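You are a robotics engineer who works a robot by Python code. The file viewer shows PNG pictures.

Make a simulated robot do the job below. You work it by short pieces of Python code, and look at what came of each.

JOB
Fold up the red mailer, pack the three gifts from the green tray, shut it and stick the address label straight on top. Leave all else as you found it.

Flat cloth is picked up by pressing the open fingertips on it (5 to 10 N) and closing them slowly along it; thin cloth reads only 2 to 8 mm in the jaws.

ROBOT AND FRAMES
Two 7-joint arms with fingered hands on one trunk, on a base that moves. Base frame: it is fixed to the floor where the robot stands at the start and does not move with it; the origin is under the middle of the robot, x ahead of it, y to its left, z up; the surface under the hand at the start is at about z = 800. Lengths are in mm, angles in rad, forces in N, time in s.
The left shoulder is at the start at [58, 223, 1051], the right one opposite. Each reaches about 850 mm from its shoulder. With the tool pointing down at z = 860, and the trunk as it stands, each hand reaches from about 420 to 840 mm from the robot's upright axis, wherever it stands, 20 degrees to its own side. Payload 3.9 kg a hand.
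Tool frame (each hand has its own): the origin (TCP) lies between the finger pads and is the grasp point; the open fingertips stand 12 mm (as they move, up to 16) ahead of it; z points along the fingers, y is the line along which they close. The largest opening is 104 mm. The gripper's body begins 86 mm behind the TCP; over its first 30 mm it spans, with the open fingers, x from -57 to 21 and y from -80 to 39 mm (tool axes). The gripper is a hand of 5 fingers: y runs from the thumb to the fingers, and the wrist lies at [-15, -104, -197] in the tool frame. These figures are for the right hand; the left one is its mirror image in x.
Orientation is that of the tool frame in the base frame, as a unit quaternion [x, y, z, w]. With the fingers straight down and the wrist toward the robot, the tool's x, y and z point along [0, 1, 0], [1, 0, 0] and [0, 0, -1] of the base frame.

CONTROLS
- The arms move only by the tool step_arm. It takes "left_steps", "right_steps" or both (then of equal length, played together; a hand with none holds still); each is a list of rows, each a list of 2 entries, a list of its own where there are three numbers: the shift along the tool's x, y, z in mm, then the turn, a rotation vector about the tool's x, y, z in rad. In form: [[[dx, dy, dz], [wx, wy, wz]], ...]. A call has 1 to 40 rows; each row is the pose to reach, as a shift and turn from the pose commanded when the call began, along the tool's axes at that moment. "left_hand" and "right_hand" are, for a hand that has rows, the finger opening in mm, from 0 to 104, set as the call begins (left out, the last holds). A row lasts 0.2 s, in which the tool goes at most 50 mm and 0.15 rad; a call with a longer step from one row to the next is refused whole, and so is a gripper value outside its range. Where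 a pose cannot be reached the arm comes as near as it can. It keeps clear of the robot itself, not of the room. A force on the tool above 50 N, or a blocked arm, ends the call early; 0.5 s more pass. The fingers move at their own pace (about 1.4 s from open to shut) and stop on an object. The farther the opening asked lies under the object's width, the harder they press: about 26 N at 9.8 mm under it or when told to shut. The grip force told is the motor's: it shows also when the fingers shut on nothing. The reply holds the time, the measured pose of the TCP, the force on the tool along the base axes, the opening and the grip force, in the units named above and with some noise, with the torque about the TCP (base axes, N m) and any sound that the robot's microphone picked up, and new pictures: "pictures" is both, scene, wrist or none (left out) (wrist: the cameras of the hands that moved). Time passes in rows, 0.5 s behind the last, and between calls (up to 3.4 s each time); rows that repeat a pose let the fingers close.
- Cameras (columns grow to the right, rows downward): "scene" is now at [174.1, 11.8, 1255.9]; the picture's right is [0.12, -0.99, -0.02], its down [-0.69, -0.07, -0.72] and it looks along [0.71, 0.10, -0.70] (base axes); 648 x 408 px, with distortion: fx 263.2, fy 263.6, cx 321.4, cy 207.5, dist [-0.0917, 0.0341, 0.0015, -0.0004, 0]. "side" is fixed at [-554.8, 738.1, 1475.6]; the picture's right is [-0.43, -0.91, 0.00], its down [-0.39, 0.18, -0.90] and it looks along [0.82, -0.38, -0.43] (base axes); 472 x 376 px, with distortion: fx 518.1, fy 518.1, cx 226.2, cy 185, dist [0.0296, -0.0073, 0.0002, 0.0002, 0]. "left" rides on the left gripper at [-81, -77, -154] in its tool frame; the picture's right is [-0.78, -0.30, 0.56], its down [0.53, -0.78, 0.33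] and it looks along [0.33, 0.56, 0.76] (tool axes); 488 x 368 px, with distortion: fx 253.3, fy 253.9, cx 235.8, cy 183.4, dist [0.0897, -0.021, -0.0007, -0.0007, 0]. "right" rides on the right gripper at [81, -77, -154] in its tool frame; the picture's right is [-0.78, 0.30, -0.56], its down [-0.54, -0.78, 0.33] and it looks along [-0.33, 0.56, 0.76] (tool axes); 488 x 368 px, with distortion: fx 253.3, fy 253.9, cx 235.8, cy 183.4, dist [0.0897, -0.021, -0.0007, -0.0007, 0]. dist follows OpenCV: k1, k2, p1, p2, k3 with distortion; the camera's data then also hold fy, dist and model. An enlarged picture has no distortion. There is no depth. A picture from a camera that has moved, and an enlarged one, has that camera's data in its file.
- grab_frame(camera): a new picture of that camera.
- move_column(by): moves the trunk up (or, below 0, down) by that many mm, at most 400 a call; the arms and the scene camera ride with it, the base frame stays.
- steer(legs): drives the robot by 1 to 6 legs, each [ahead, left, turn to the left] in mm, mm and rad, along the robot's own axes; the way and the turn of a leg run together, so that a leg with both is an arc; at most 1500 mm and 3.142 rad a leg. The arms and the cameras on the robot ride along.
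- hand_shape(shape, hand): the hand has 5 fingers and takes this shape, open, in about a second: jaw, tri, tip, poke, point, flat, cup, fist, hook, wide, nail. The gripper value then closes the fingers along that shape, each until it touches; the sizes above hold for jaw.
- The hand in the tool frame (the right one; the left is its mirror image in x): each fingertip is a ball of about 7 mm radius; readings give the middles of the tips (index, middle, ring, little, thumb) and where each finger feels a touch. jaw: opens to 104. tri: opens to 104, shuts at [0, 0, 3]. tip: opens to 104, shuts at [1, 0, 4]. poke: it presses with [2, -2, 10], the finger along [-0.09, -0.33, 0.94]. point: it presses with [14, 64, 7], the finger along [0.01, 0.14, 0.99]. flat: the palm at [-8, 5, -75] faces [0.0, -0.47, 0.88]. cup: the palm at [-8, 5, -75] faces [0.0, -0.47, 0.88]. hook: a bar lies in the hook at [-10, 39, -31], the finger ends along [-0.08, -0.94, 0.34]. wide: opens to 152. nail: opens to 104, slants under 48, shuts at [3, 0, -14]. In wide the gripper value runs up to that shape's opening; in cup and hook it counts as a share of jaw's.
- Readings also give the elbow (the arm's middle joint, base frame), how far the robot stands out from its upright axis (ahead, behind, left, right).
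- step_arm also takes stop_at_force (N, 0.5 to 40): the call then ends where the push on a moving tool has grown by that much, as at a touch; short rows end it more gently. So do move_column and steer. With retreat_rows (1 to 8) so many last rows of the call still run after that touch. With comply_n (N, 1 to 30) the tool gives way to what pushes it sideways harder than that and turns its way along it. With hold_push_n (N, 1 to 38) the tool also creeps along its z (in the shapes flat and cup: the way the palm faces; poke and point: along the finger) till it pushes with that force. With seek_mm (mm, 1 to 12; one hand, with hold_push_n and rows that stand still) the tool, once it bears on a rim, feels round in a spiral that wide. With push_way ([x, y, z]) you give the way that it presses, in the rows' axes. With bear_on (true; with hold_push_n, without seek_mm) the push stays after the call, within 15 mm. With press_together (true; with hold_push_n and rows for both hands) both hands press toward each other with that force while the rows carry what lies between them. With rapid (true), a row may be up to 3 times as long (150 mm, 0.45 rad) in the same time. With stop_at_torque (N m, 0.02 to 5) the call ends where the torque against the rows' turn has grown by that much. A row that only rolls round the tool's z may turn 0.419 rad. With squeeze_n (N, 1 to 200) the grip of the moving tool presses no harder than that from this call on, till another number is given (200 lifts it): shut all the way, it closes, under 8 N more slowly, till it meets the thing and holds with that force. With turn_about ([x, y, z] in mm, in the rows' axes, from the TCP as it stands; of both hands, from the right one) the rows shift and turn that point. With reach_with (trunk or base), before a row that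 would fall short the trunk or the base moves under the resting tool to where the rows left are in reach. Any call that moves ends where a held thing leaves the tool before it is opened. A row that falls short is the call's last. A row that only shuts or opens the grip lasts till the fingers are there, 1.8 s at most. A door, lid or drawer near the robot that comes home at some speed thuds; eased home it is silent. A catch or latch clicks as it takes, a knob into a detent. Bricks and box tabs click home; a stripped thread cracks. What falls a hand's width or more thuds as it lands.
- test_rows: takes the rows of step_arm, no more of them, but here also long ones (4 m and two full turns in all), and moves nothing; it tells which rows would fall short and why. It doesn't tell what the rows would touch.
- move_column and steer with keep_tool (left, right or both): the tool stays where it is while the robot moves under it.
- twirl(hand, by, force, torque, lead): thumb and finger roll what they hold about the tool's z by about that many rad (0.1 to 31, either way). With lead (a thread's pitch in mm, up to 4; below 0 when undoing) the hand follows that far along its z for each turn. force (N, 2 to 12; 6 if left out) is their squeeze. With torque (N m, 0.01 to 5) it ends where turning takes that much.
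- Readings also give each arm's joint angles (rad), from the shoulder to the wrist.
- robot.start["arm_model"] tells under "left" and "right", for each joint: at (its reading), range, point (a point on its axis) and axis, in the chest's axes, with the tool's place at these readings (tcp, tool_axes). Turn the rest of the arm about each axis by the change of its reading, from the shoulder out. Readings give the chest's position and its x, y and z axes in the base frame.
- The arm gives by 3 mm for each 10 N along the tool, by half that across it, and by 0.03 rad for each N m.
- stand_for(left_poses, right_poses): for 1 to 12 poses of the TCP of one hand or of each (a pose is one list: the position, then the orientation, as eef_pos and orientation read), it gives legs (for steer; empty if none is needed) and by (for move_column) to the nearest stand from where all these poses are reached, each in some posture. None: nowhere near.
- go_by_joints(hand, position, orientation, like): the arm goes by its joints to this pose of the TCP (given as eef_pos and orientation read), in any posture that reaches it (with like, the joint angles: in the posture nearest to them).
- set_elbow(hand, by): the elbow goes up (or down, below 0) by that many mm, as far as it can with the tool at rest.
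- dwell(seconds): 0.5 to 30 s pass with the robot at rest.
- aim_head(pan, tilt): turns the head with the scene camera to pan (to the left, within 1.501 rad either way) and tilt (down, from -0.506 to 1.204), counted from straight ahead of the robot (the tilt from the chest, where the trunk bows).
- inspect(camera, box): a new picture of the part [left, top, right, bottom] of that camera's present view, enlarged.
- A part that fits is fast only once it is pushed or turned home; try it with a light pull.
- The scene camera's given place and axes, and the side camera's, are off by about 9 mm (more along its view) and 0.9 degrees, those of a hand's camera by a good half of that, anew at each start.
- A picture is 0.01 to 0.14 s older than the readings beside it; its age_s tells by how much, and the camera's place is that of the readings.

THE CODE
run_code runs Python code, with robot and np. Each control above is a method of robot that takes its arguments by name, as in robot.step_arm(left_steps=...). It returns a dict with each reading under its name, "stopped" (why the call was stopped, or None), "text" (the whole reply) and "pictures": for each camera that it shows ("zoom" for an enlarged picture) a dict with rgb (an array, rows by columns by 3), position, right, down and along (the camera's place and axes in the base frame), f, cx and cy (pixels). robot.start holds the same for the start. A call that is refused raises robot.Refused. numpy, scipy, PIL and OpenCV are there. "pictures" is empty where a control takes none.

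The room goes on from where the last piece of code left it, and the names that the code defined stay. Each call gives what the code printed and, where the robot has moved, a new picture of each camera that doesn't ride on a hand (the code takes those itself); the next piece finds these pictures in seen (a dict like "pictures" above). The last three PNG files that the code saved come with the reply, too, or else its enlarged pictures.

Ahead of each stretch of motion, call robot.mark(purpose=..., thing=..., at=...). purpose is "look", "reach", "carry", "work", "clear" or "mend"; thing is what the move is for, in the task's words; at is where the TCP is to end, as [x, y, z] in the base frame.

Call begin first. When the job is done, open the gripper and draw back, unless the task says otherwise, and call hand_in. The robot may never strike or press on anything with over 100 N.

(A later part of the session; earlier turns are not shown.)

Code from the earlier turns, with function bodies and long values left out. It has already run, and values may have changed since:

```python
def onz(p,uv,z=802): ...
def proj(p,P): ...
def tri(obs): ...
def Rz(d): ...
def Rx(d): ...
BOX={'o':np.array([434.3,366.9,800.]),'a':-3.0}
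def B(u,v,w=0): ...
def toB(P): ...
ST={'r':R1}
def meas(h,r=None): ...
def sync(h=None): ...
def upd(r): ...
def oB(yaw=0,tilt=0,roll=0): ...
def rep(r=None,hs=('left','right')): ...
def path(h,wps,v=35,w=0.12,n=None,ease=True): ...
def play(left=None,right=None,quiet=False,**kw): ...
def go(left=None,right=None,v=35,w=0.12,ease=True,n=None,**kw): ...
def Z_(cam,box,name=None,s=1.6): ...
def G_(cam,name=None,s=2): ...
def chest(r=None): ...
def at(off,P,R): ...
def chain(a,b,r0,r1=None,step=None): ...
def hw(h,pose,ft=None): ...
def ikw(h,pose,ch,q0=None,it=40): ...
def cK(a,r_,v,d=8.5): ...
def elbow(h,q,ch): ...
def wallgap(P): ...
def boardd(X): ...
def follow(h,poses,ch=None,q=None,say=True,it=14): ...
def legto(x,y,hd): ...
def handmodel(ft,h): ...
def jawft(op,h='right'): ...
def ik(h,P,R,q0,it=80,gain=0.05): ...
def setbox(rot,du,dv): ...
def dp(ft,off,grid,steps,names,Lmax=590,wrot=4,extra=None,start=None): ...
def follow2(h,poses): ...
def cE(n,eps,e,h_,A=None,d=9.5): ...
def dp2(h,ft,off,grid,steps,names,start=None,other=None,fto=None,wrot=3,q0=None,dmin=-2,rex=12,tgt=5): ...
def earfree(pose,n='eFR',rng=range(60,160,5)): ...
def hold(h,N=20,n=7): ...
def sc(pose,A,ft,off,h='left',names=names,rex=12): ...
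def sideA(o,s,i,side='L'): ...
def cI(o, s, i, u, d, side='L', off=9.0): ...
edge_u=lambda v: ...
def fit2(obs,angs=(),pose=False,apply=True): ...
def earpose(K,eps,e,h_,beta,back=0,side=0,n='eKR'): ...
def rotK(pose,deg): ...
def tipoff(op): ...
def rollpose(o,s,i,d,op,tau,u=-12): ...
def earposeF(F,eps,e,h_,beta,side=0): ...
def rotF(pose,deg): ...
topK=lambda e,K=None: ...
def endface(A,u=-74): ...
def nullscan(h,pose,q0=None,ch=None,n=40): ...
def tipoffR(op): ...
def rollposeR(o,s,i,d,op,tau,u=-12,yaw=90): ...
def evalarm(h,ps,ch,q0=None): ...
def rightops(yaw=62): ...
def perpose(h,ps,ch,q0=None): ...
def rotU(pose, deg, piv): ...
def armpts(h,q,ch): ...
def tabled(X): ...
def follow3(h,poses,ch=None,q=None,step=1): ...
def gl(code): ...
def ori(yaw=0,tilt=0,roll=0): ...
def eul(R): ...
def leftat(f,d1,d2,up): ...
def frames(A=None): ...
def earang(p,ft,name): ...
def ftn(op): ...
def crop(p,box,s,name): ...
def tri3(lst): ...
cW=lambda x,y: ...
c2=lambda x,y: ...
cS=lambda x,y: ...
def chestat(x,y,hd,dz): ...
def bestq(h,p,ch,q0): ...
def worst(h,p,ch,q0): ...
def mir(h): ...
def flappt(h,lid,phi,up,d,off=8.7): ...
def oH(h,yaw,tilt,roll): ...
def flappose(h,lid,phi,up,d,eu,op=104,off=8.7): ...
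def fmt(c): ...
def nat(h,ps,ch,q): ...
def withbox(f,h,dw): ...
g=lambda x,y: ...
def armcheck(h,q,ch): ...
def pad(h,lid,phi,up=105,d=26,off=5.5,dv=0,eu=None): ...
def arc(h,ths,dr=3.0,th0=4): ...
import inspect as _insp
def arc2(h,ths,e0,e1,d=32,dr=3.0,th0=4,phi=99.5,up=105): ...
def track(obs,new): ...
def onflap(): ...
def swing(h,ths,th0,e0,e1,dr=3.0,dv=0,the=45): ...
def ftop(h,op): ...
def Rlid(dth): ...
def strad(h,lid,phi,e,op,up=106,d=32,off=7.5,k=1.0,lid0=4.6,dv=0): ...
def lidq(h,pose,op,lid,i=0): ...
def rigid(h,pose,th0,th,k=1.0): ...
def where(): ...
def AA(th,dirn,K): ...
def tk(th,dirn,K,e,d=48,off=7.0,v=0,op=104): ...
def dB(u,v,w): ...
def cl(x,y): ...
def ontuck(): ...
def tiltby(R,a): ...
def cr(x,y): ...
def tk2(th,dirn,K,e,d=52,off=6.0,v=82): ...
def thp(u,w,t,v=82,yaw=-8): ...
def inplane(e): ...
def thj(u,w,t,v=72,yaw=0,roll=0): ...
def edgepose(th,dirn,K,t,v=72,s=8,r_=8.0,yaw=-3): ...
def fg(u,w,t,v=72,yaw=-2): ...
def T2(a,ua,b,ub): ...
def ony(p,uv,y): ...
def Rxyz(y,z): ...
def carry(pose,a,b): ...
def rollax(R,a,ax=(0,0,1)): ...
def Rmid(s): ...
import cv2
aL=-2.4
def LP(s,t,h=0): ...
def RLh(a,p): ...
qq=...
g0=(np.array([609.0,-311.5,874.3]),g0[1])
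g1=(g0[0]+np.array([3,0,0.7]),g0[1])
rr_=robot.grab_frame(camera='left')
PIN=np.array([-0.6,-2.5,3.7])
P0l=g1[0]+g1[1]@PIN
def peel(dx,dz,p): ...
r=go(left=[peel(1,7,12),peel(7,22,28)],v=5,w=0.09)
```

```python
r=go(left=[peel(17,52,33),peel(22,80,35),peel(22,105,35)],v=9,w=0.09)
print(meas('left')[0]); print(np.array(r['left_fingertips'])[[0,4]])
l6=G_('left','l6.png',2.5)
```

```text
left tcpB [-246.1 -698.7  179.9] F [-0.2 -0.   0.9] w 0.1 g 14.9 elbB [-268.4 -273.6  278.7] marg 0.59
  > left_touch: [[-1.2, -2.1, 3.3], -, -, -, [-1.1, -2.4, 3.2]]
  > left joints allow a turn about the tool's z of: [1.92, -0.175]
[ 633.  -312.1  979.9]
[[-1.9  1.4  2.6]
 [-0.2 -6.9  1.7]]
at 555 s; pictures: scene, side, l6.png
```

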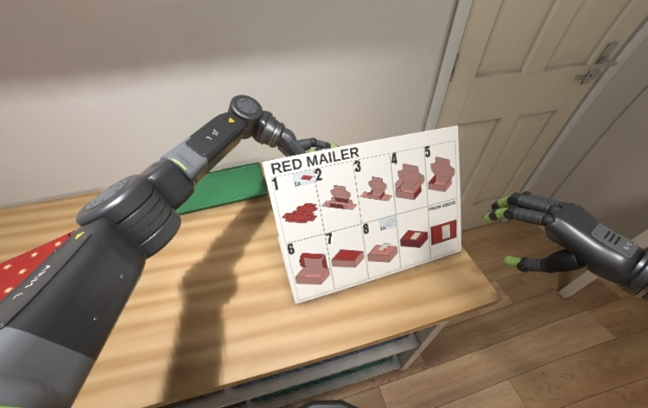

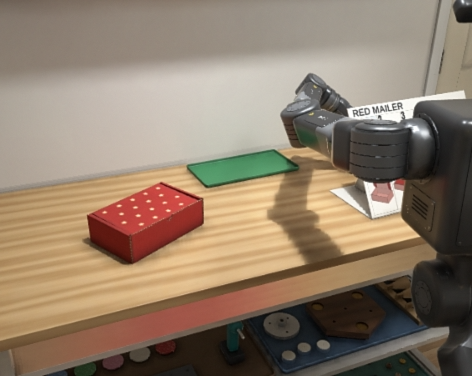

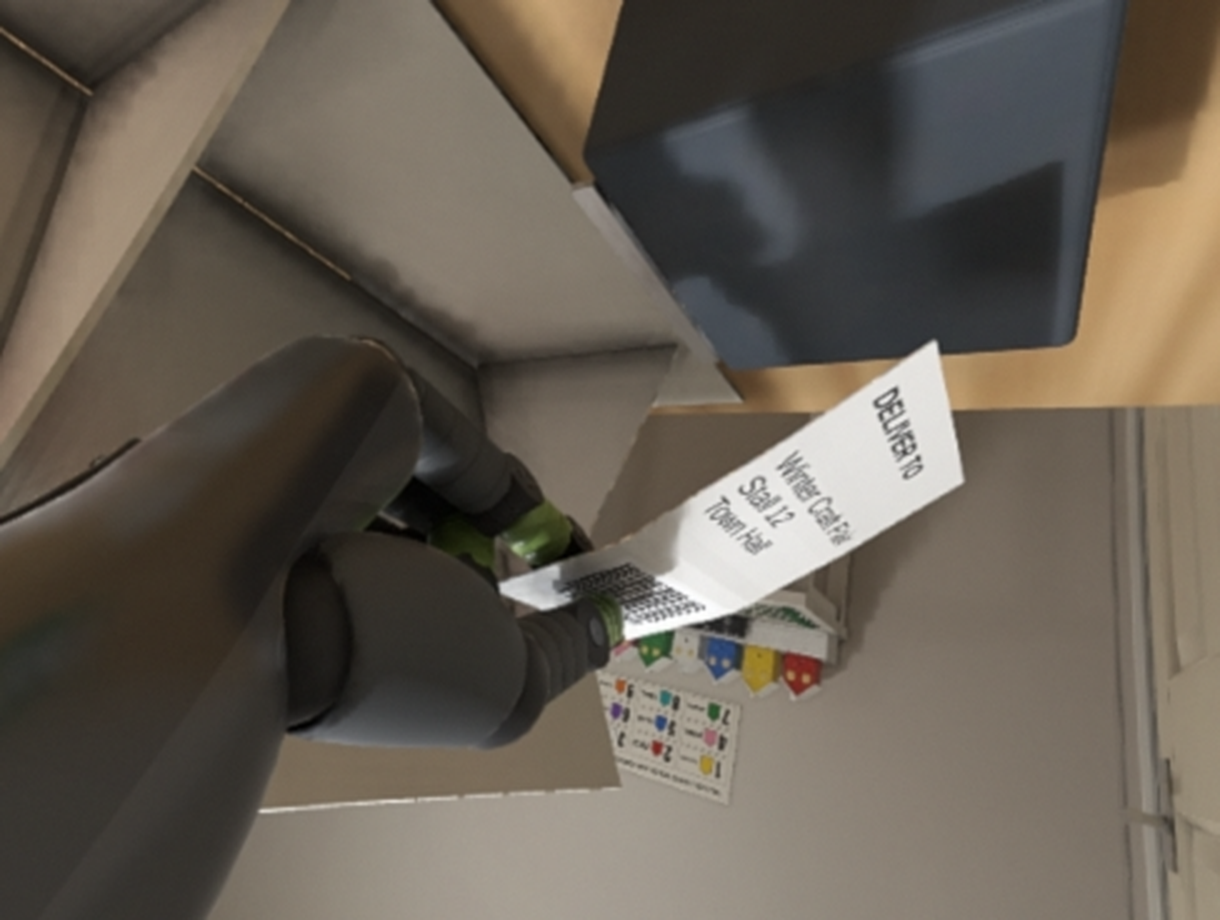

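```python
zl6=Z_('left',[185,120,405,285],'zl6.png',2.5)
```

```text
at 555 s; pictures: zl6.png
```

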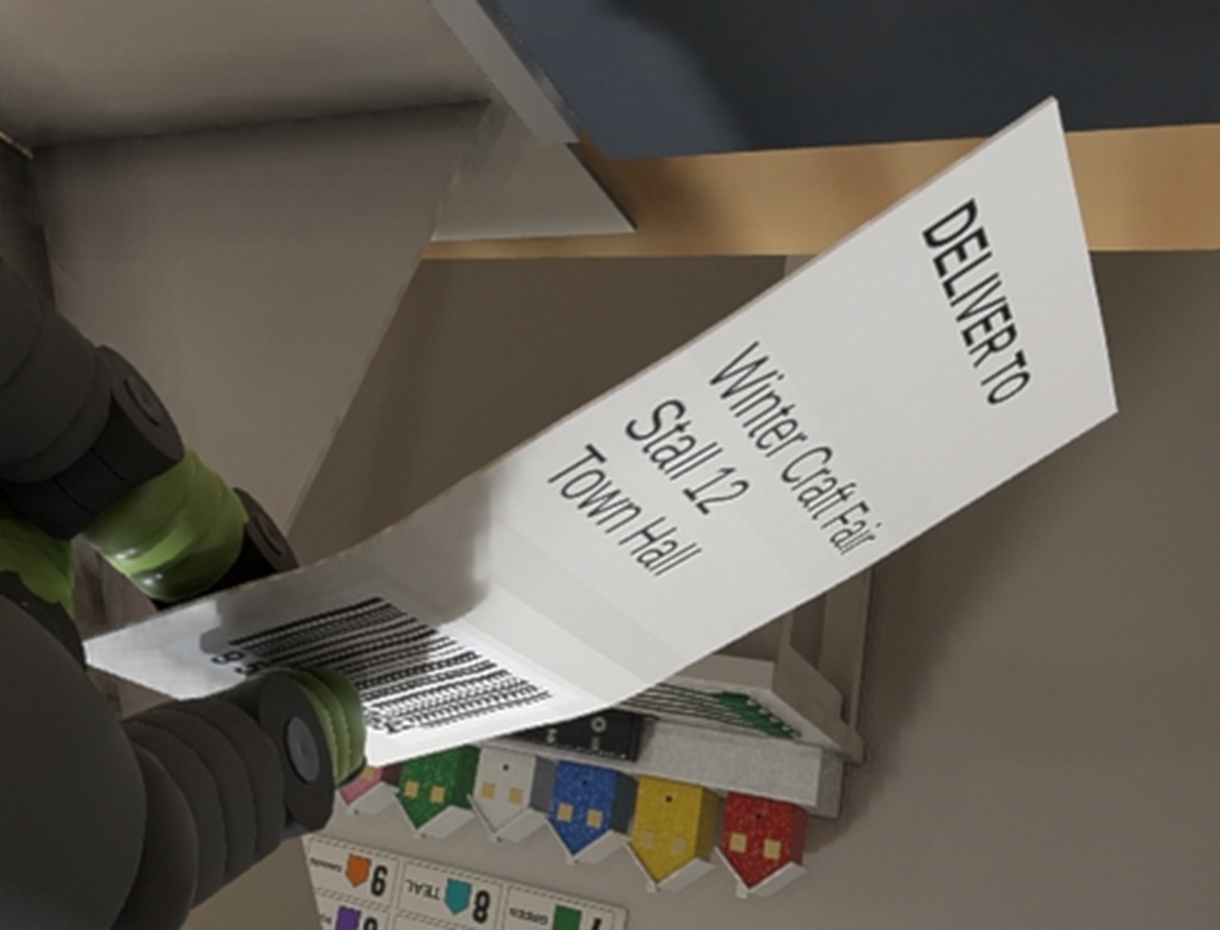

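```python
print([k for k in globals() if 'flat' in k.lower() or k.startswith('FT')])
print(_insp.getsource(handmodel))
qr=np.array(ST['r']['right_joint angles']); print(qr)
TIPF=np.array([10,104,-14.])
np.set_printoptions(precision=2,suppress=True)
for st in [(23,236,16,75),(23,200,16,75),(23,280,16,75),(23,236,8,75),(23,280,8,75)]:
    ch2=chestat(st[0],st[1],np.radians(st[2]),st[3]); o=[]
    for yaw in (20,35,50,65):
      for tl in (10,):
        ms=[];bd=[]
        q2=qr
        for u in (50,-50):
            p=at(TIPF,B(u,-20,78),oB(yaw,tl)); q2,m=ikw('right',p,ch2,q2,60); X,rr=armpts('right',q2,ch2); ms.append(m); bd.append((boardd(X)-rr).min())
        o.append('y%d: %.2f %.2f b%.0f'%(yaw,ms[0],ms[1],min(bd)))
    pl=at(PIN,B(-30,-13,78+48),RLh(BOX['a'],35)); q2,m=ikw('left',pl,ch2,qq,60); X,rr=armpts('left',q2,ch2)
    print(st,' | '.join(o),'L %.2f wall %.0f'%(m,(878-X[:,1]-rr).min()))
np.set_printoptions(precision=1,suppress=True)
```

```text
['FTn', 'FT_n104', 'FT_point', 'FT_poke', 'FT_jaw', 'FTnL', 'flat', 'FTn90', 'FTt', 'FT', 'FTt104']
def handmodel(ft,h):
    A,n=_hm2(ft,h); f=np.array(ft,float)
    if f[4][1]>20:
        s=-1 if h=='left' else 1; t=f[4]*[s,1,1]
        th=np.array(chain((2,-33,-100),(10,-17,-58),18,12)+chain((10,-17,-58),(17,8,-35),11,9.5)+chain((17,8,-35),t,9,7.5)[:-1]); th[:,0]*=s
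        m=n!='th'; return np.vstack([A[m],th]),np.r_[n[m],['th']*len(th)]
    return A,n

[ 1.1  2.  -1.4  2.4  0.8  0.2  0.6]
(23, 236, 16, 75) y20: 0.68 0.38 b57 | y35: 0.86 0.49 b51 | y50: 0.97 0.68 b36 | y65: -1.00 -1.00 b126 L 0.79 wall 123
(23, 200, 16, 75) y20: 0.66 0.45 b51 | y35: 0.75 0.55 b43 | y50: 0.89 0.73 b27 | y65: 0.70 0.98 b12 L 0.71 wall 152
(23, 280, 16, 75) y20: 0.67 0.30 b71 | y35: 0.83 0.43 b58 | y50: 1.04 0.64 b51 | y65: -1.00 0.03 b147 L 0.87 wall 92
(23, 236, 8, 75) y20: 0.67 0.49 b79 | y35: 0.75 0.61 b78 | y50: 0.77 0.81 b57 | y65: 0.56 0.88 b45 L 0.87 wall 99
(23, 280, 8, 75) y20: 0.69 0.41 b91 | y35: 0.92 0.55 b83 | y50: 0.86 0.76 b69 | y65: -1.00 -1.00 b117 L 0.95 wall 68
at 555 s; pictures: none, as the robot has not moved
```

```python
S_a=np.array(ST['r']['robot x, y, heading'],float); S_b=np.array([23,236,np.radians(11)])
leg=legto(*S_b); print(leg)
# check along the arc
x,y,hd=S_a; N=20; res=[]
XL,rl=armpts('left',np.array(ST['r']['left_joint angles']),chest()); HL,hl,_=hw('left',meas('left'))
XR,rr=armpts('right',np.array(ST['r']['right_joint angles']),chest()); HR,hr,_=hw('right',meas('right'))
for i in range(N+1):
    Q=Rz(np.degrees(hd-S_a[2])); f=lambda X:(X-[S_a[0],S_a[1],0])@Q.T+[x,y,0]
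    res.append((min((boardd(f(XL))-rl).min(),(boardd(f(HL))-hl).min()),min((boardd(f(XR))-rr).min(),(boardd(f(HR))-hr).min())))
    h2=hd+leg[2]/N/2; x+=(leg[0]*np.cos(h2)-leg[1]*np.sin(h2))/N; y+=(leg[0]*np.sin(h2)+leg[1]*np.cos(h2))/N; hd+=leg[2]/N
print(np.array(res).min(0))
if np.array(res).min()>30:
    robot.mark(purpose='carry',thing='address label',at=B(-30,-13,160).tolist())
    r=upd(robot.steer(legs=[leg])); sync(); rep(r); print(r['robot x, y, heading'],r['stopped'])
    s2=G_('scene','s2.png',2); l7=G_('left','l7.png',2)
```

```text
[-14.632602125322956, 322.73345096996275, 0.49898621771937623]
[52.1 46.6]
left tcpB [  56.8 -132.8  179.5] F [-0.4 -0.4 -0.6] w 0.1 g 15.2 elbB [-163.6  231.4  279.3] marg 0.59
right tcpB [-290.5 -307.8  208.7] F [-0.4 -0.   0.1] w 66.0 g 0.1 elbB [-761.8 -442.6  390.4] marg 0.08
  > left_touch: [[-1.5, -1.7, 3.3], -, -, -, [-1.4, -1.8, 2.9]]
[24.5, 238.9, 0.187] None
at 558 s; pictures: scene, side, s2.png, l7.png
```

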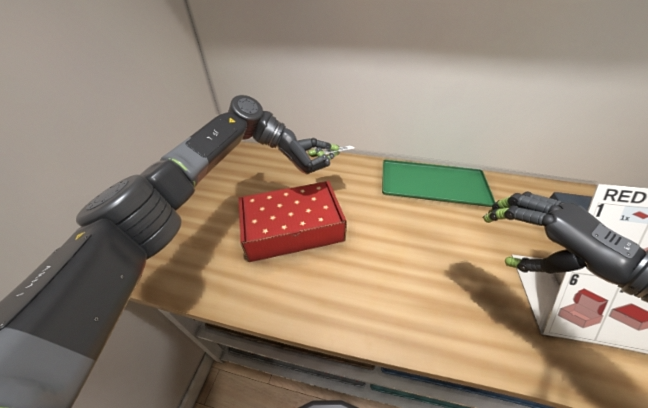

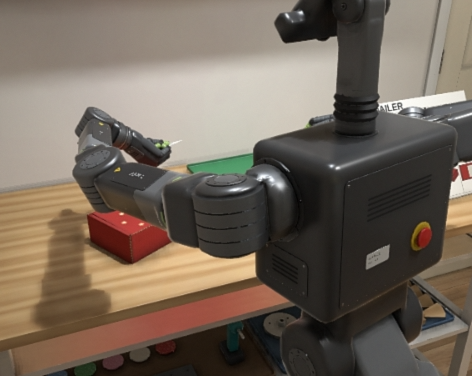

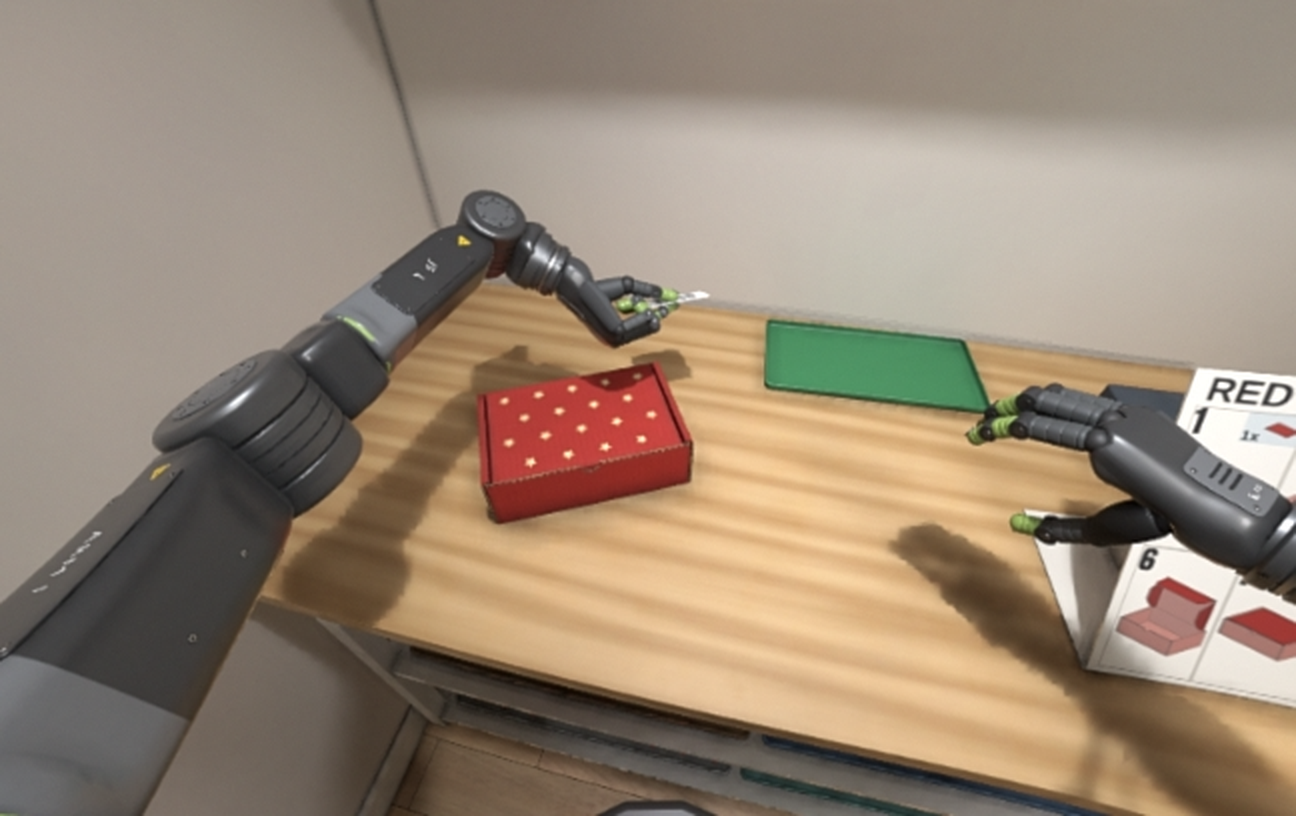

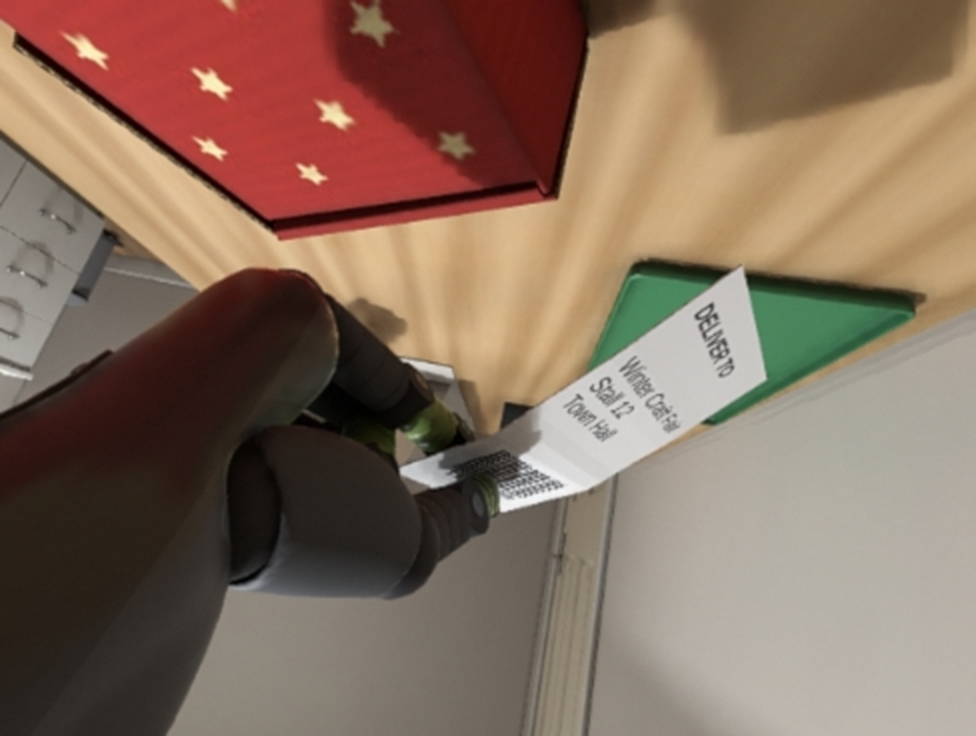

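```python
zs=Z_('scene',[225,165,360,270],'zs.png',1.8)
r7=G_('right','r7.png',2)
zs2=Z_('scene',[295,128,375,178],'zs2.png',1.6)
```

```text
at 558 s; pictures: zs.png, r7.png, zs2.png
```

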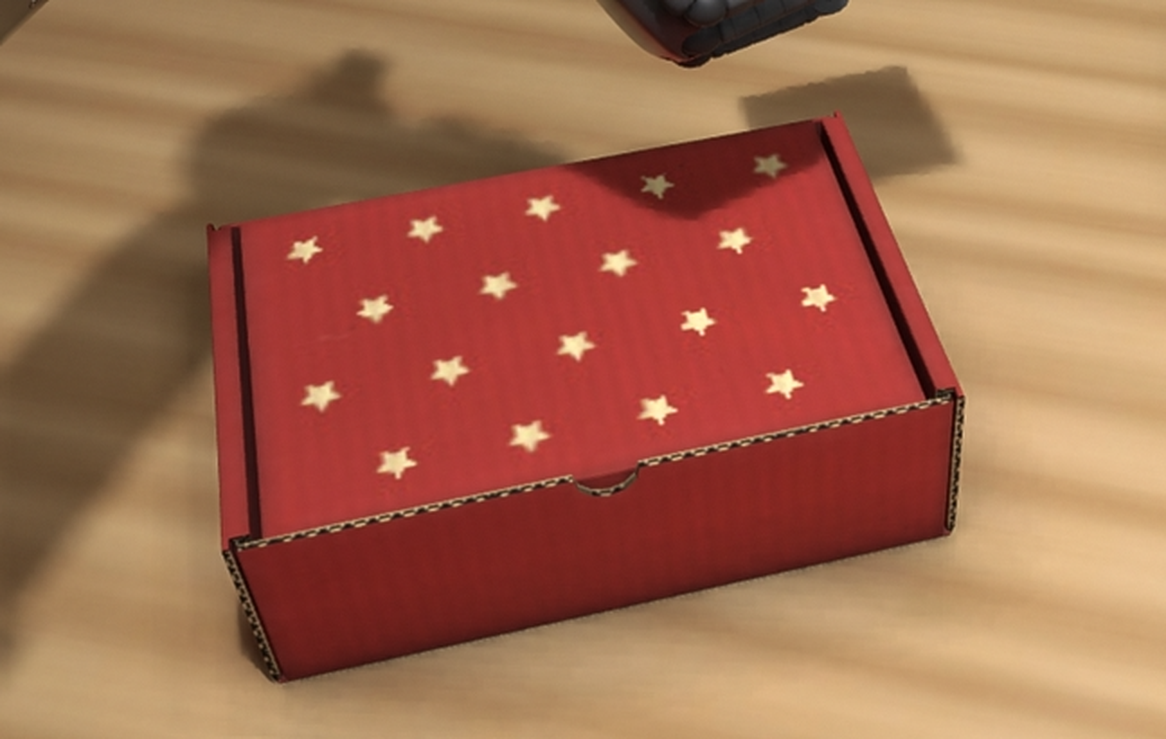

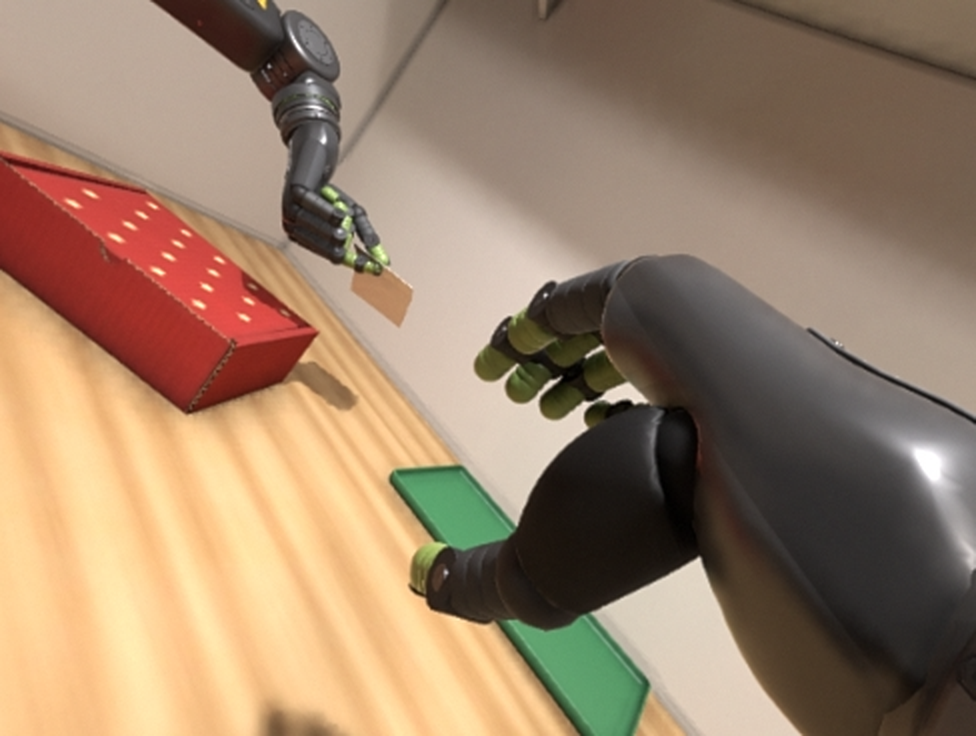

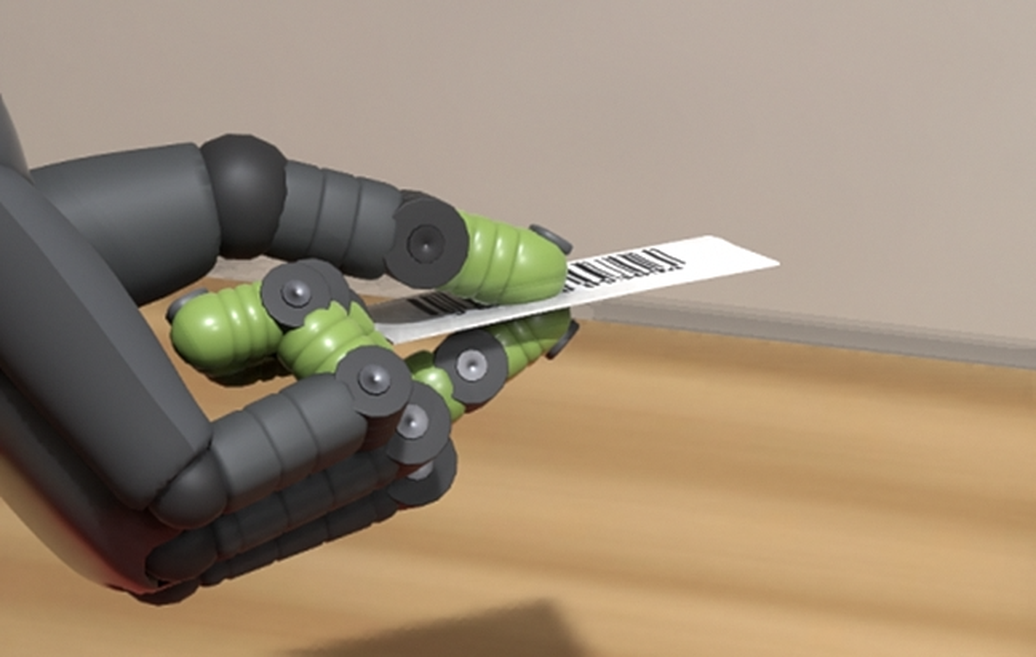

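```python
def stars(p,amin=25,amax=6000):
    im=p['rgb'].astype(float); R_,G2,B_=im[...,0],im[...,1],im[...,2]
    red=((R_>1.7*G2)&(R_>50)).astype(np.uint8)
    n,lb,stt,ce=cv2.connectedComponentsWithStats(1-red,connectivity=4); out=[]
    for i in range(1,n):
        x,y,w,h,a=stt[i]
        if amin<a<amax and x>0 and y>0 and x+w<im.shape[1] and y+h<im.shape[0] and G2[lb==i].mean()>70 and max(w,h)<6*min(w,h): out.append(ce[i])
    return np.array(out)
sp=stars(zs,60,600); print(len(sp))
fit2([(zs,(280,683),1.8,'base',(-79,122.5,0)),(zs,(952,535),1.8,'base',(-79,-122.5,0)),(zs,(221,552),1.8,'oL',(-78,198,0.3)),(zs,(208,228),1.8,'oL',(78,198,0.3)),(zs,(843,116),1.8,'oR',(78,-198,0.3)),(zs,(963,395),1.8,'oR',(-78,-198,0.3))],(),True)
print(BOX)
for s_ in sp: print(toB(onz(zs,s_,877.5)),end=' ')
print()
for c in ((240,227),(814,120),(926,400),(261,540)): print(toB(onz(zs,np.array(c)/1.8,877.5)))
zr=Z_('right',[160,105,230,175],'zr.png',2)
zl7=Z_('left',[185,120,405,285],'zl7.png',2)
zl7b=Z_('left',[0,0,310,130],'zl7b.png',2)
```

```text
19
box [565.1 424.3 800. ] 24.44 {} res [2.8 2.4 0.9 2.2 2.9 1. ]
{'o': array([565.1, 424.3, 800. ]), 'a': np.float64(24.44142029422272)}
[ 54.7 -87.3  77.5] [ 55.  -43.4  77.5] [54.4  0.4 77.5] [54.4 44.4 77.5] [ 17.9 -65.   77.5] [54.7 88.4 77.5] [ 17.6 -21.3  77.5] [17.5 22.3 77.5] [-18.9 -86.7  77.5] [17.4 66.1 77.5] [-19.2 -43.   77.5] [-19.3   0.4  77.5] [-19.3  44.1  77.5] [-55.8 -64.9  77.5] [-19.4  87.8  77.5] [-55.8 -21.1  77.5] [-55.9  22.2  77.5] [-56.   66.   77.5] [-84.5   0.6  77.5] 
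[ 73.5 110.6  77.5]
[  75.8 -110.8   77.5]
[ -75.7 -109.3   77.5]
[-76.6 110.3  77.5]
at 558 s; pictures: zr.png, zl7.png, zl7b.png
```

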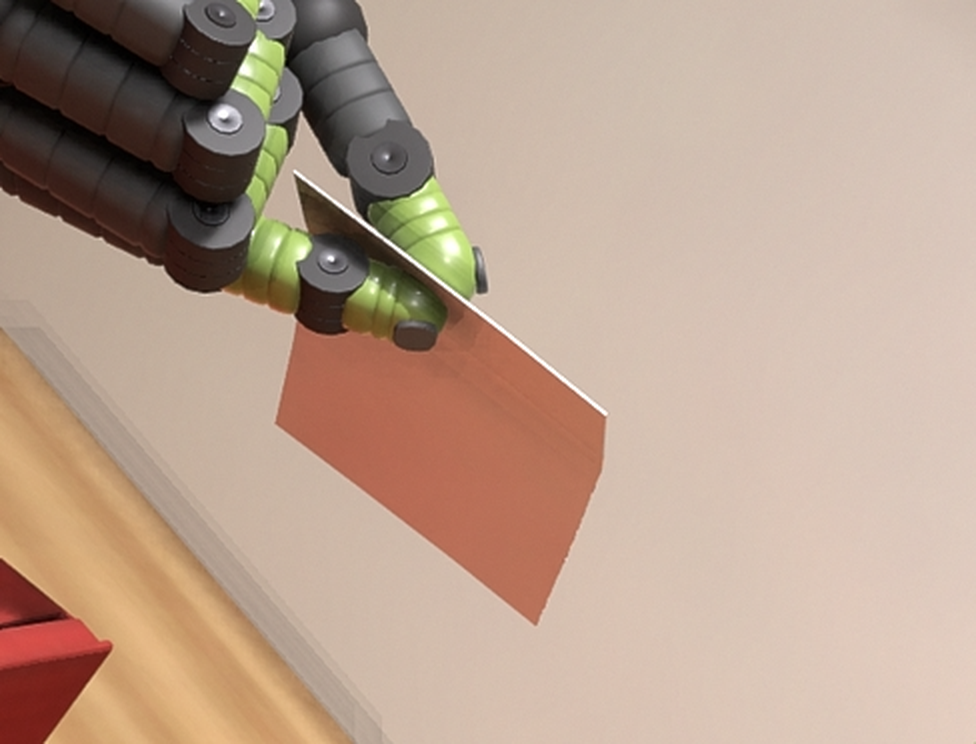

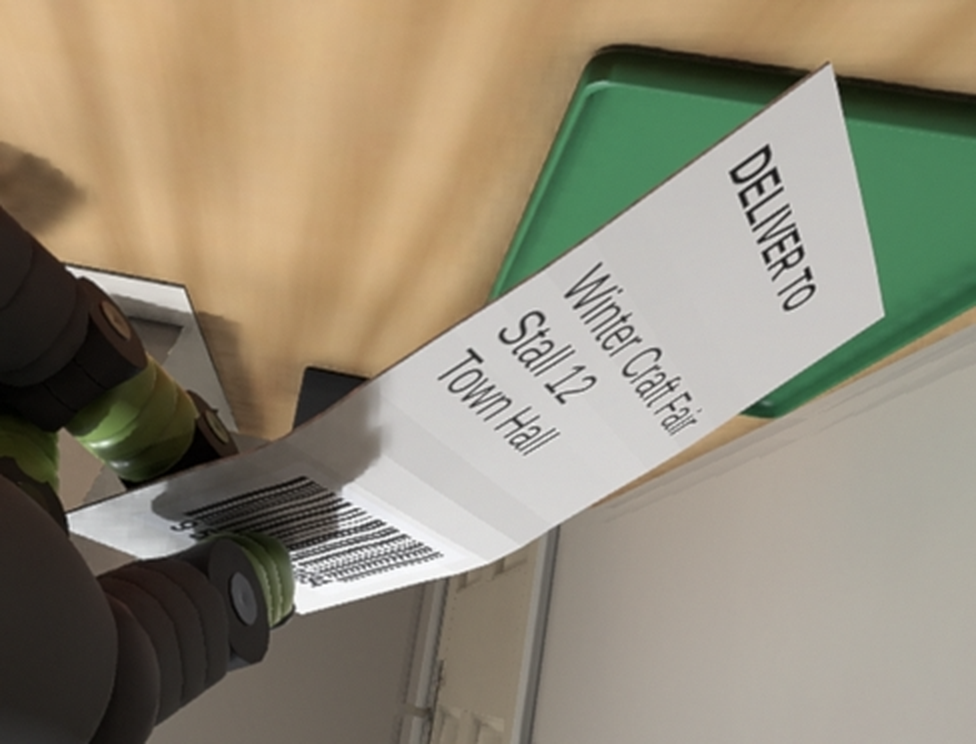

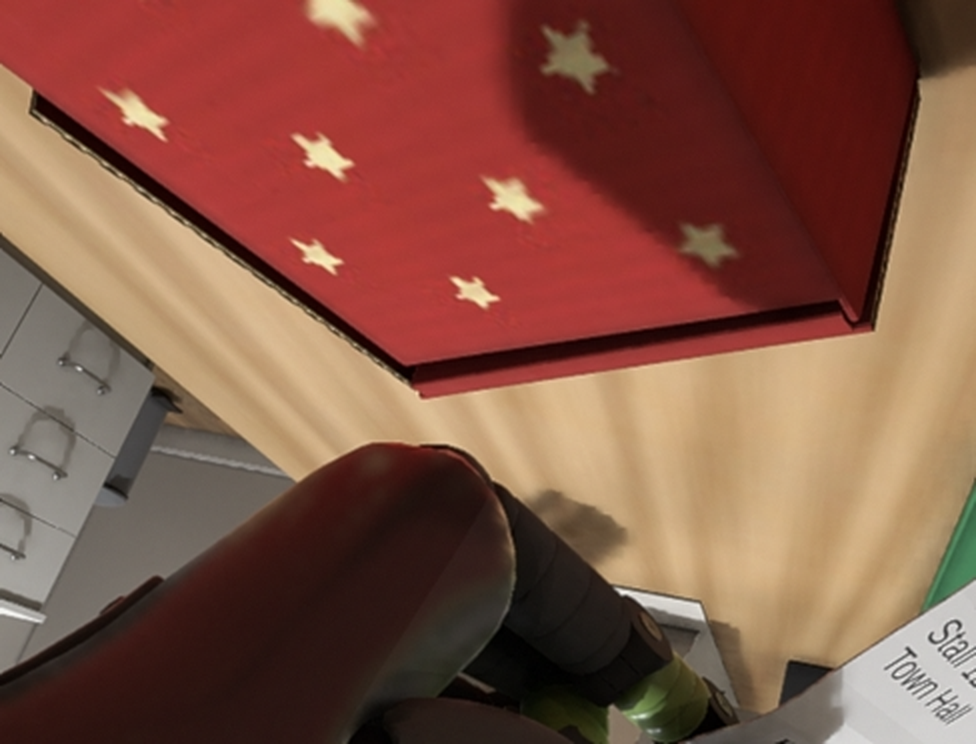

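```python
STAR=np.array([(u,v,77.5) for u,vs in ((54.6,(-87.4,-43.7,0,43.7,87.4)),(17.75,(-65.55,-21.85,21.85,65.55)),(-19.1,(-87.4,-43.7,0,43.7,87.4)),(-55.95,(-65.55,-21.85,21.85,65.55))) for v in vs])+[0,0.5,0]
def starerr(p,amin=25,amax=6000):
    sp=stars(p,amin,amax); W=np.array([B(*s) for s in STAR]); uv=proj(p,W); o=[]
    for s_ in sp:
        d=np.linalg.norm(uv-s_,axis=1); i=d.argmin(); X=toB(onz(p,s_,877.5))
        if np.linalg.norm(X-STAR[i])<16: o.append((i,s_,X-STAR[i]))
    return o
for i,s_,e in starerr(zl7b): print(STAR[i],e)
zr2=Z_('right',[0,70,170,210],'zr2.png',2)
for i,s_,e in starerr(zr2,12): print('R',STAR[i],e)
NL=tri([(zr,np.array((294,172))/2),(zl7,np.array((66,513))/2),(zs2,np.array((388,343))/1.6)])
NR=tri([(zr,np.array((607,413))/2),(zs2,np.array((781,264))/1.6)])
FLl=tri([(zr,np.array((276,422))/2),(zl7,np.array((830,63))/2)])
FRr=tri([(zr,np.array((538,626))/2),(zl7,np.array((885,316))/2)])
for n_,x in (('NL',NL),('NR',NR),('FL',FLl),('FR',FRr)): print(n_,toB(x[0]),np.round(x[1],1))
pm=meas('left'); print('pinch',toB(pm[0]+pm[1]@PIN))
```

```text
[ 54.6 -43.2  77.5] [3.3 6.5 0. ]
[-56.  -21.4  77.5] [13.   7.4  0. ]
[-19.1 -43.2  77.5] [9.  7.6 0. ]
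[ 17.8 -65.   77.5] [5.8 7.6 0. ]
[ 54.6 -86.9  77.5] [3.  6.8 0. ]
[-56.  -65.   77.5] [12.8  8.7  0. ]
[-19.1 -86.9  77.5] [9.  8.8 0. ]
R [-19.1  87.9  77.5] [-5.4 -6.3  0. ]
R [-56.   66.   77.5] [-6.2 -8.1  0. ]
R [54.6 87.9 77.5] [-2.3 -1.9  0. ]
R [17.8 66.  77.5] [-4.3 -4.3  0. ]
R [-19.1  44.2  77.5] [-5.5 -6.3  0. ]
R [54.6 44.2 77.5] [-2.7 -2.3  0. ]
R [-56.   22.4  77.5] [-6.3 -7.7  0. ]
R [17.8 22.4 77.5] [-4.5 -4.2  0. ]
R [-19.1   0.5  77.5] [-5.6 -5.7  0. ]
R [54.6  0.5 77.5] [-3.3 -2.6  0. ]
R [-56.  -21.4  77.5] [-6.5 -7.1  0. ]
R [ 17.8 -21.4  77.5] [-4.5 -4.2  0. ]
R [ 54.6 -43.2  77.5] [-2.8 -2.6  0. ]
R [-19.1 -43.2  77.5] [-5.9 -5.3  0. ]
R [ 17.8 -65.   77.5] [-4.6 -3.9  0. ]
R [-56.  -65.   77.5] [-6.5 -6.6  0. ]
R [ 54.6 -86.9  77.5] [-3.  -2.7  0. ]
R [-19.1 -86.9  77.5] [-5.8 -4.8  0. ]
NL [  50.5 -105.3  183.6] [1.4 1.7 0.9]
NR [  54.3 -182.8  185.6] [0.3 0.3]
FL [ 143.9 -102.9  119.2] [1.7 1.7]
FR [ 147.1 -180.4  121.1] [0.9 0.9]
pinch [  61.1 -135.6  181.1]
at 558 s; pictures: zr2.png
```

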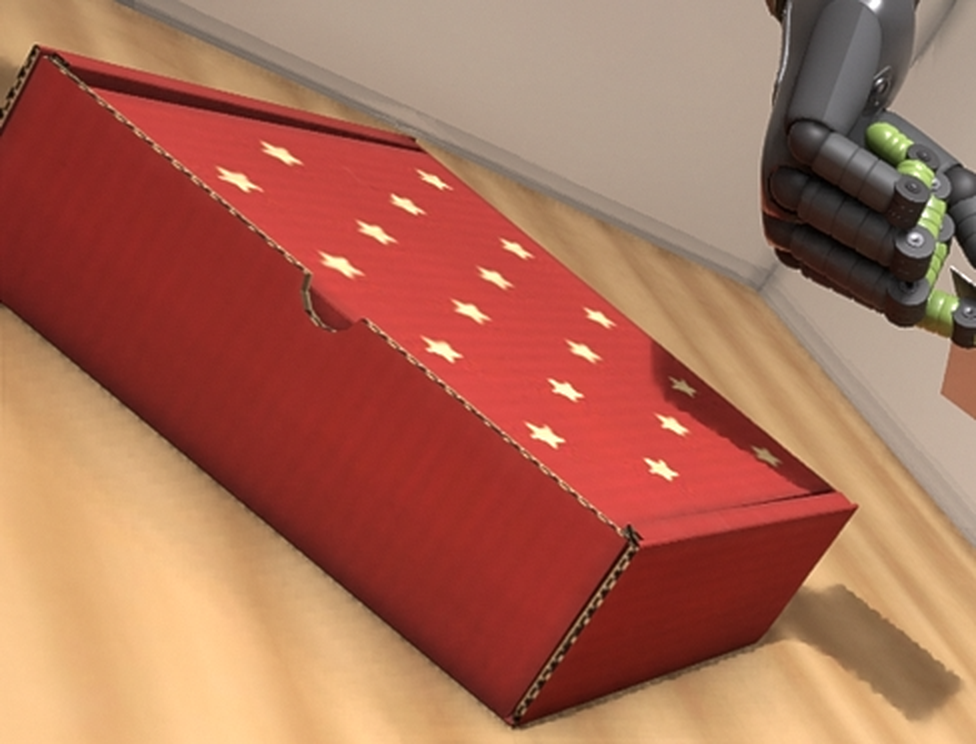

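```python
oS={i:s_ for i,s_,e in starerr(zs,60,600)}; oL_={i:s_ for i,s_,e in starerr(zl7b)}; oR_={i:s_ for i,s_,e in starerr(zr2,12)}
for i in range(len(STAR)):
    ob=[(p,d[i]) for p,d in ((zs,oS),(zl7b,oL_),(zr2,oR_)) if i in d]
    if len(ob)>=2:
        X,e=tri(ob); print(i,len(ob),toB(X),np.round(e,1))
```

```text
0 3 [ 55.7 -86.3  75.2] [1.7 3.3 1.7]
1 3 [ 56.4 -41.8  75.3] [2.  3.6 1.7]
2 2 [56.1  0.4 75.9] [0.1 0.1]
3 2 [55.9 44.5 76.1] [0.1 0.1]
4 2 [56.  88.6 76.2] [0.1 0.1]
5 3 [ 20.  -63.8  74.2] [1.9 3.7 1.8]
6 2 [ 20.5 -21.6  74.6] [0. 0.]
7 2 [20.  22.3 74.9] [0.1 0.1]
8 2 [19.8 66.3 75.1] [0.1 0.1]
9 3 [-16.2 -85.9  73.3] [1.9 3.5 1.7]
10 3 [-15.8 -41.6  73.2] [2.1 3.7 1.7]
11 2 [-15.9   0.3  73.8] [0.1 0.1]
12 2 [-15.9  44.3  73.8] [0.1 0.1]
13 2 [-16.3  88.3  74.1] [0.2 0.2]
14 3 [-52.  -64.   72.2] [2.  3.7 1.8]
15 3 [-51.2 -19.4  72.1] [2.2 3.6 1.5]
16 2 [-51.9  22.3  72.8] [0.2 0.2]
17 2 [-52.1  66.5  72.9] [0.1 0.1]
at 558 s; pictures: none, as the robot has not moved
```

```python
robot.mark(purpose='reach',thing='address label',at=B(0,-120,110).tolist())
r=upd(robot.hand_shape(shape='flat',hand='right')); rep(r)
FTF=np.array(r['right_fingertips']); print(FTF, r['right_gripper_width'])
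zq=Z_('scene',[430,150,648,310],'zq.png',1.6)
```

```text
left tcpB [  60.3 -129.7  180.6] F [-0.6 -0.2 -0.5] w 0.1 g 15.7 elbB [-163.7  232.8  276.1] marg 0.60
right tcpB [-289.4 -302.   209.5] F [ 0.  -0.1  0.1] w 0.0 g 0.1 elbB [-759.1 -443.4  390.4] marg 0.08
  > left_touch: [[-0.5, -2.5, 2.8], -, -, -, [-1.5, -1.5, 2.9]]
[[ 11.6  94.2 -21.3]
 [ -9.8 101.4 -13.5]
 [-31.3  89.9 -16.6]
 [-53.7  71.8 -30.1]
 [ 44.6  53.4 -46.3]] 0.0
at 559 s; pictures: scene, side, zq.png
```

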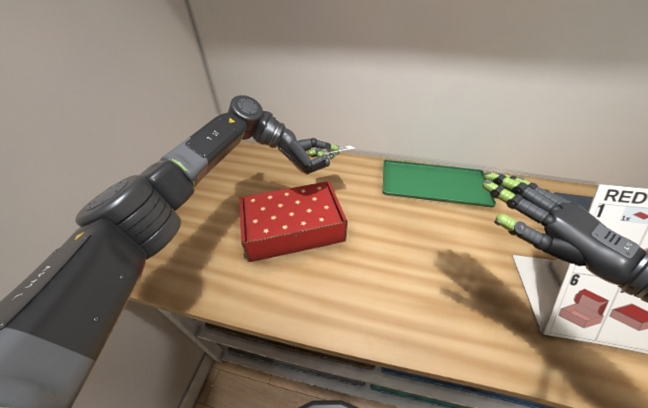

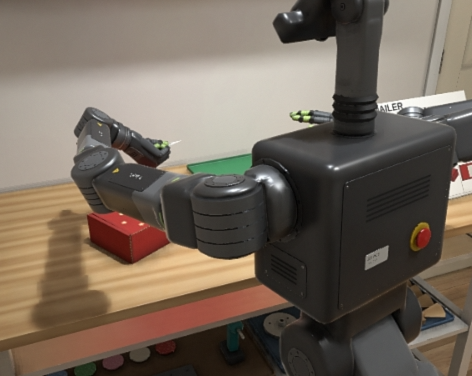

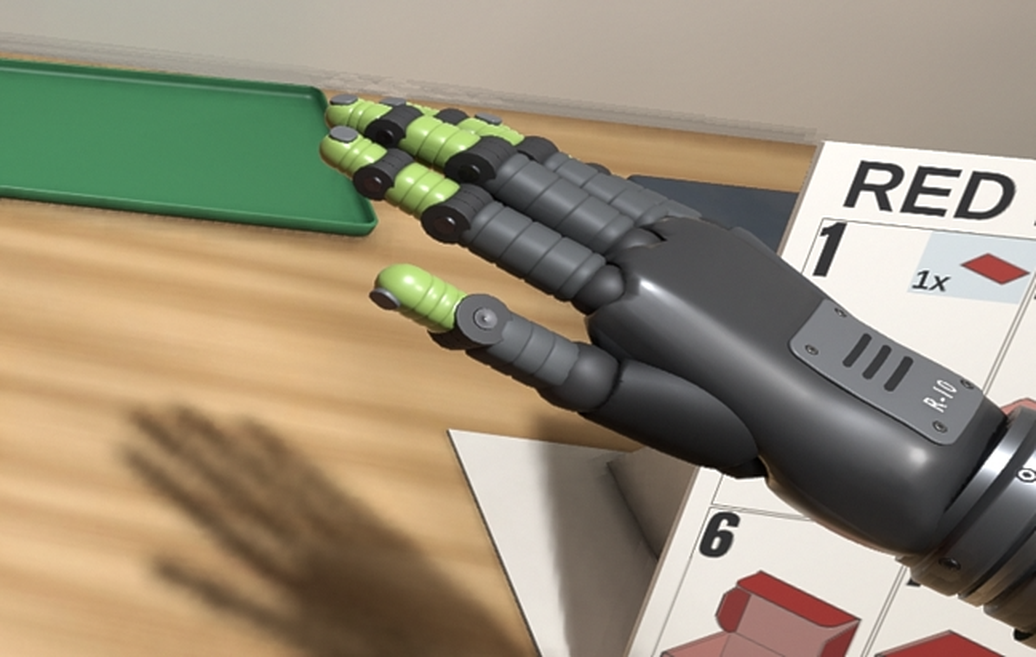

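```python
sync()
pm=meas('left'); pinB=toB(pm[0]+pm[1]@PIN); print('pinch',pinB)
cornersW=np.array([NL[0],NR[0],FLl[0],FRr[0]]); LT=(cornersW-pm[0])@pm[1]   # label corners in the left tool frame
RBx=Rz(BOX['a'])
Qc=RBx@Rz(-2.55)@Rx(1.45)@RBx.T
RLp=Qc@pm[1]
FE=LT[2:].mean(0)
def lidw(u): return 74.3+0.03*u
def Lpose(u,v,dw,R=None): return at(FE,B(u,v,lidw(u)+dw),RLp if R is None else R)
Lh=Lpose(59.5,-19.5,10); Lc=Lpose(59.5,-19.5,0)
print(toB(LT@Lc[1].T+Lc[0]), 'pinch',toB(Lc[0]+Lc[1]@PIN))
X,rr,nm=hw('left',Lc); Xb=toB(X); d=Xb[:,2]-rr; i=d.argsort()[:4]; print('lowest',[(nm[k],Xb[k].round(0).tolist(),round(d[k],1)) for k in i])
def flatmodel():
    A,n=handmodel(FTF*[1,1,1],'right'); m=n!='th'
    th=np.array(chain((8,-35,-103),(30,5,-75),17,12)+chain((30,5,-75),(40,32,-57),11,9.5)+chain((40,32,-57),FTF[4],9,7.5))
    return np.vstack([A[m],th]),np.r_[n[m],['th']*len(th)]
FA,FN=flatmodel()
def labpts(Lp):
    c=LT@Lp[1].T+Lp[0]; cb=toB(c); o=[]
    for a,b in ((cb[0],cb[2]),(cb[1],cb[3]),((cb[0]+cb[1])/2,(cb[2]+cb[3])/2)):
        k=a+np.array([36*np.cos(0.35),0,-36*np.sin(0.35)]); o+=list(np.linspace(a,k,6))+list(np.linspace(k,b,12))
    return np.array(o)
def rclear(Rp,Lp):
    Xr=toB(FA[:,:3]@Rp[1].T+Rp[0]); D=np.linalg.norm(Xr[:,None]-labpts(Lp),axis=2).min(1)-FA[:,3]
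    Xl,rl,_=hw('left',Lp); D2=(np.linalg.norm(Xr[:,None]-toB(Xl),axis=2)-rl).min(1)-FA[:,3]
    return {g:round(float(D[FN==g].min())) for g in dict.fromkeys(FN)},round(D2.min())
ch=chest(); qr=np.array(ST['r']['right_joint angles'])
for yaw,tl,ro in ((50,5,0),(58,5,0),(58,10,0),(58,10,-6),(65,10,0),(58,0,0)):
    R_=oB(yaw,tl,ro); Rp=at(FTF[1],B(51,-46,76+7.5),R_)
    q=qr
    for p in path('right',[Rp],v=30): q,m=ikw('right',p,ch,q,20)
    Xa,ra=armpts('right',q,ch)
    print((yaw,tl,ro),'m %.2f b %.0f'%(m,(boardd(Xa)-ra).min()),rclear(Rp,Lc),toB(FTF@R_.T+Rp[0])[[0,2,4]].round(0).tolist())
```

```text
pinch [  62.6 -133.2  182.2]
[[-33.8  19.4 140.4]
 [-33.5 -58.1 140.5]
 [ 59.6  19.3  76.1]
 [ 59.4 -58.3  76. ]] pinch [-23.1  -8.9 138.3]
lowest [(np.str_('idx'), [-41.0, 25.0, 109.0], np.float64(99.6)), (np.str_('idx'), [-41.0, 25.0, 109.0], np.float64(99.6)), (np.str_('idx'), [-40.0, 33.0, 110.0], np.float64(100.6)), (np.str_('idx'), [-39.0, 41.0, 111.0], np.float64(101.7))]
(50, 5, 0) m -1.00 b 121 ({np.str_('wrist'): 98, np.str_('palm'): 26, np.str_('cam'): 137, np.str_('idx'): -1, np.str_('idxT'): 14, np.str_('mid'): -5, np.str_('midT'): 6, np.str_('ring'): 9, np.str_('ringT'): 6, np.str_('lit'): 39, np.str_('litT'): 37, np.str_('thT'): 17, np.str_('th'): 12}, 33) [[30.0, -38.0, 91.0], [60.0, -69.0, 86.0], [-23.0, -50.0, 112.0]]
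(58, 5, 0) m -1.00 b 116 ({np.str_('wrist'): 109, np.str_('palm'): 36, np.str_('cam'): 145, np.str_('idx'): -1, np.str_('idxT'): 13, np.str_('mid'): -5, np.str_('midT'): 6, np.str_('ring'): 10, np.str_('ringT'): 7, np.str_('lit'): 40, np.str_('litT'): 38, np.str_('thT'): 15, np.str_('th'): 15}, 43) [[29.0, -41.0, 91.0], [63.0, -67.0, 86.0], [-22.0, -60.0, 112.0]]
(58, 10, 0) m -1.00 b 110 ({np.str_('wrist'): 112, np.str_('palm'): 39, np.str_('cam'): 148, np.str_('idx'): -4, np.str_('idxT'): 13, np.str_('mid'): -6, np.str_('midT'): 6, np.str_('ring'): 9, np.str_('ringT'): 6, np.str_('lit'): 40, np.str_('litT'): 37, np.str_('thT'): 20, np.str_('th'): 20}, 46) [[28.0, -42.0, 90.0], [63.0, -67.0, 85.0], [-23.0, -62.0, 107.0]]
(58, 10, -6) m -1.00 b 112 ({np.str_('wrist'): 107, np.str_('palm'): 36, np.str_('cam'): 145, np.str_('idx'): -5, np.str_('idxT'): 14, np.str_('mid'): -6, np.str_('midT'): 6, np.str_('ring'): 10, np.str_('ringT'): 7, np.str_('lit'): 40, np.str_('litT'): 38, np.str_('thT'): 26, np.str_('th'): 26}, 48) [[28.0, -42.0, 88.0], [63.0, -67.0, 87.0], [-25.0, -61.0, 102.0]]
(65, 10, 0) m -1.00 b 106 ({np.str_('wrist'): 122, np.str_('palm'): 46, np.str_('cam'): 155, np.str_('idx'): -5, np.str_('idxT'): 10, np.str_('mid'): -5, np.str_('midT'): 6, np.str_('ring'): 10, np.str_('ringT'): 6, np.str_('lit'): 40, np.str_('litT'): 37, np.str_('thT'): 22, np.str_('th'): 22}, 54) [[28.0, -45.0, 90.0], [65.0, -66.0, 85.0], [-21.0, -71.0, 107.0]]
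(58, 0, 0) m -1.00 b 122 ({np.str_('wrist'): 107, np.str_('palm'): 34, np.str_('cam'): 144, np.str_('idx'): 2, np.str_('idxT'): 13, np.str_('mid'): -3, np.str_('midT'): 6, np.str_('ring'): 10, np.str_('ringT'): 7, np.str_('lit'): 41, np.str_('litT'): 38, np.str_('thT'): 11, np.str_('th'): 9}, 39) [[29.0, -41.0, 91.0], [63.0, -67.0, 87.0], [-21.0, -58.0, 116.0]]
at 559 s; pictures: none, as the robot has not moved
```

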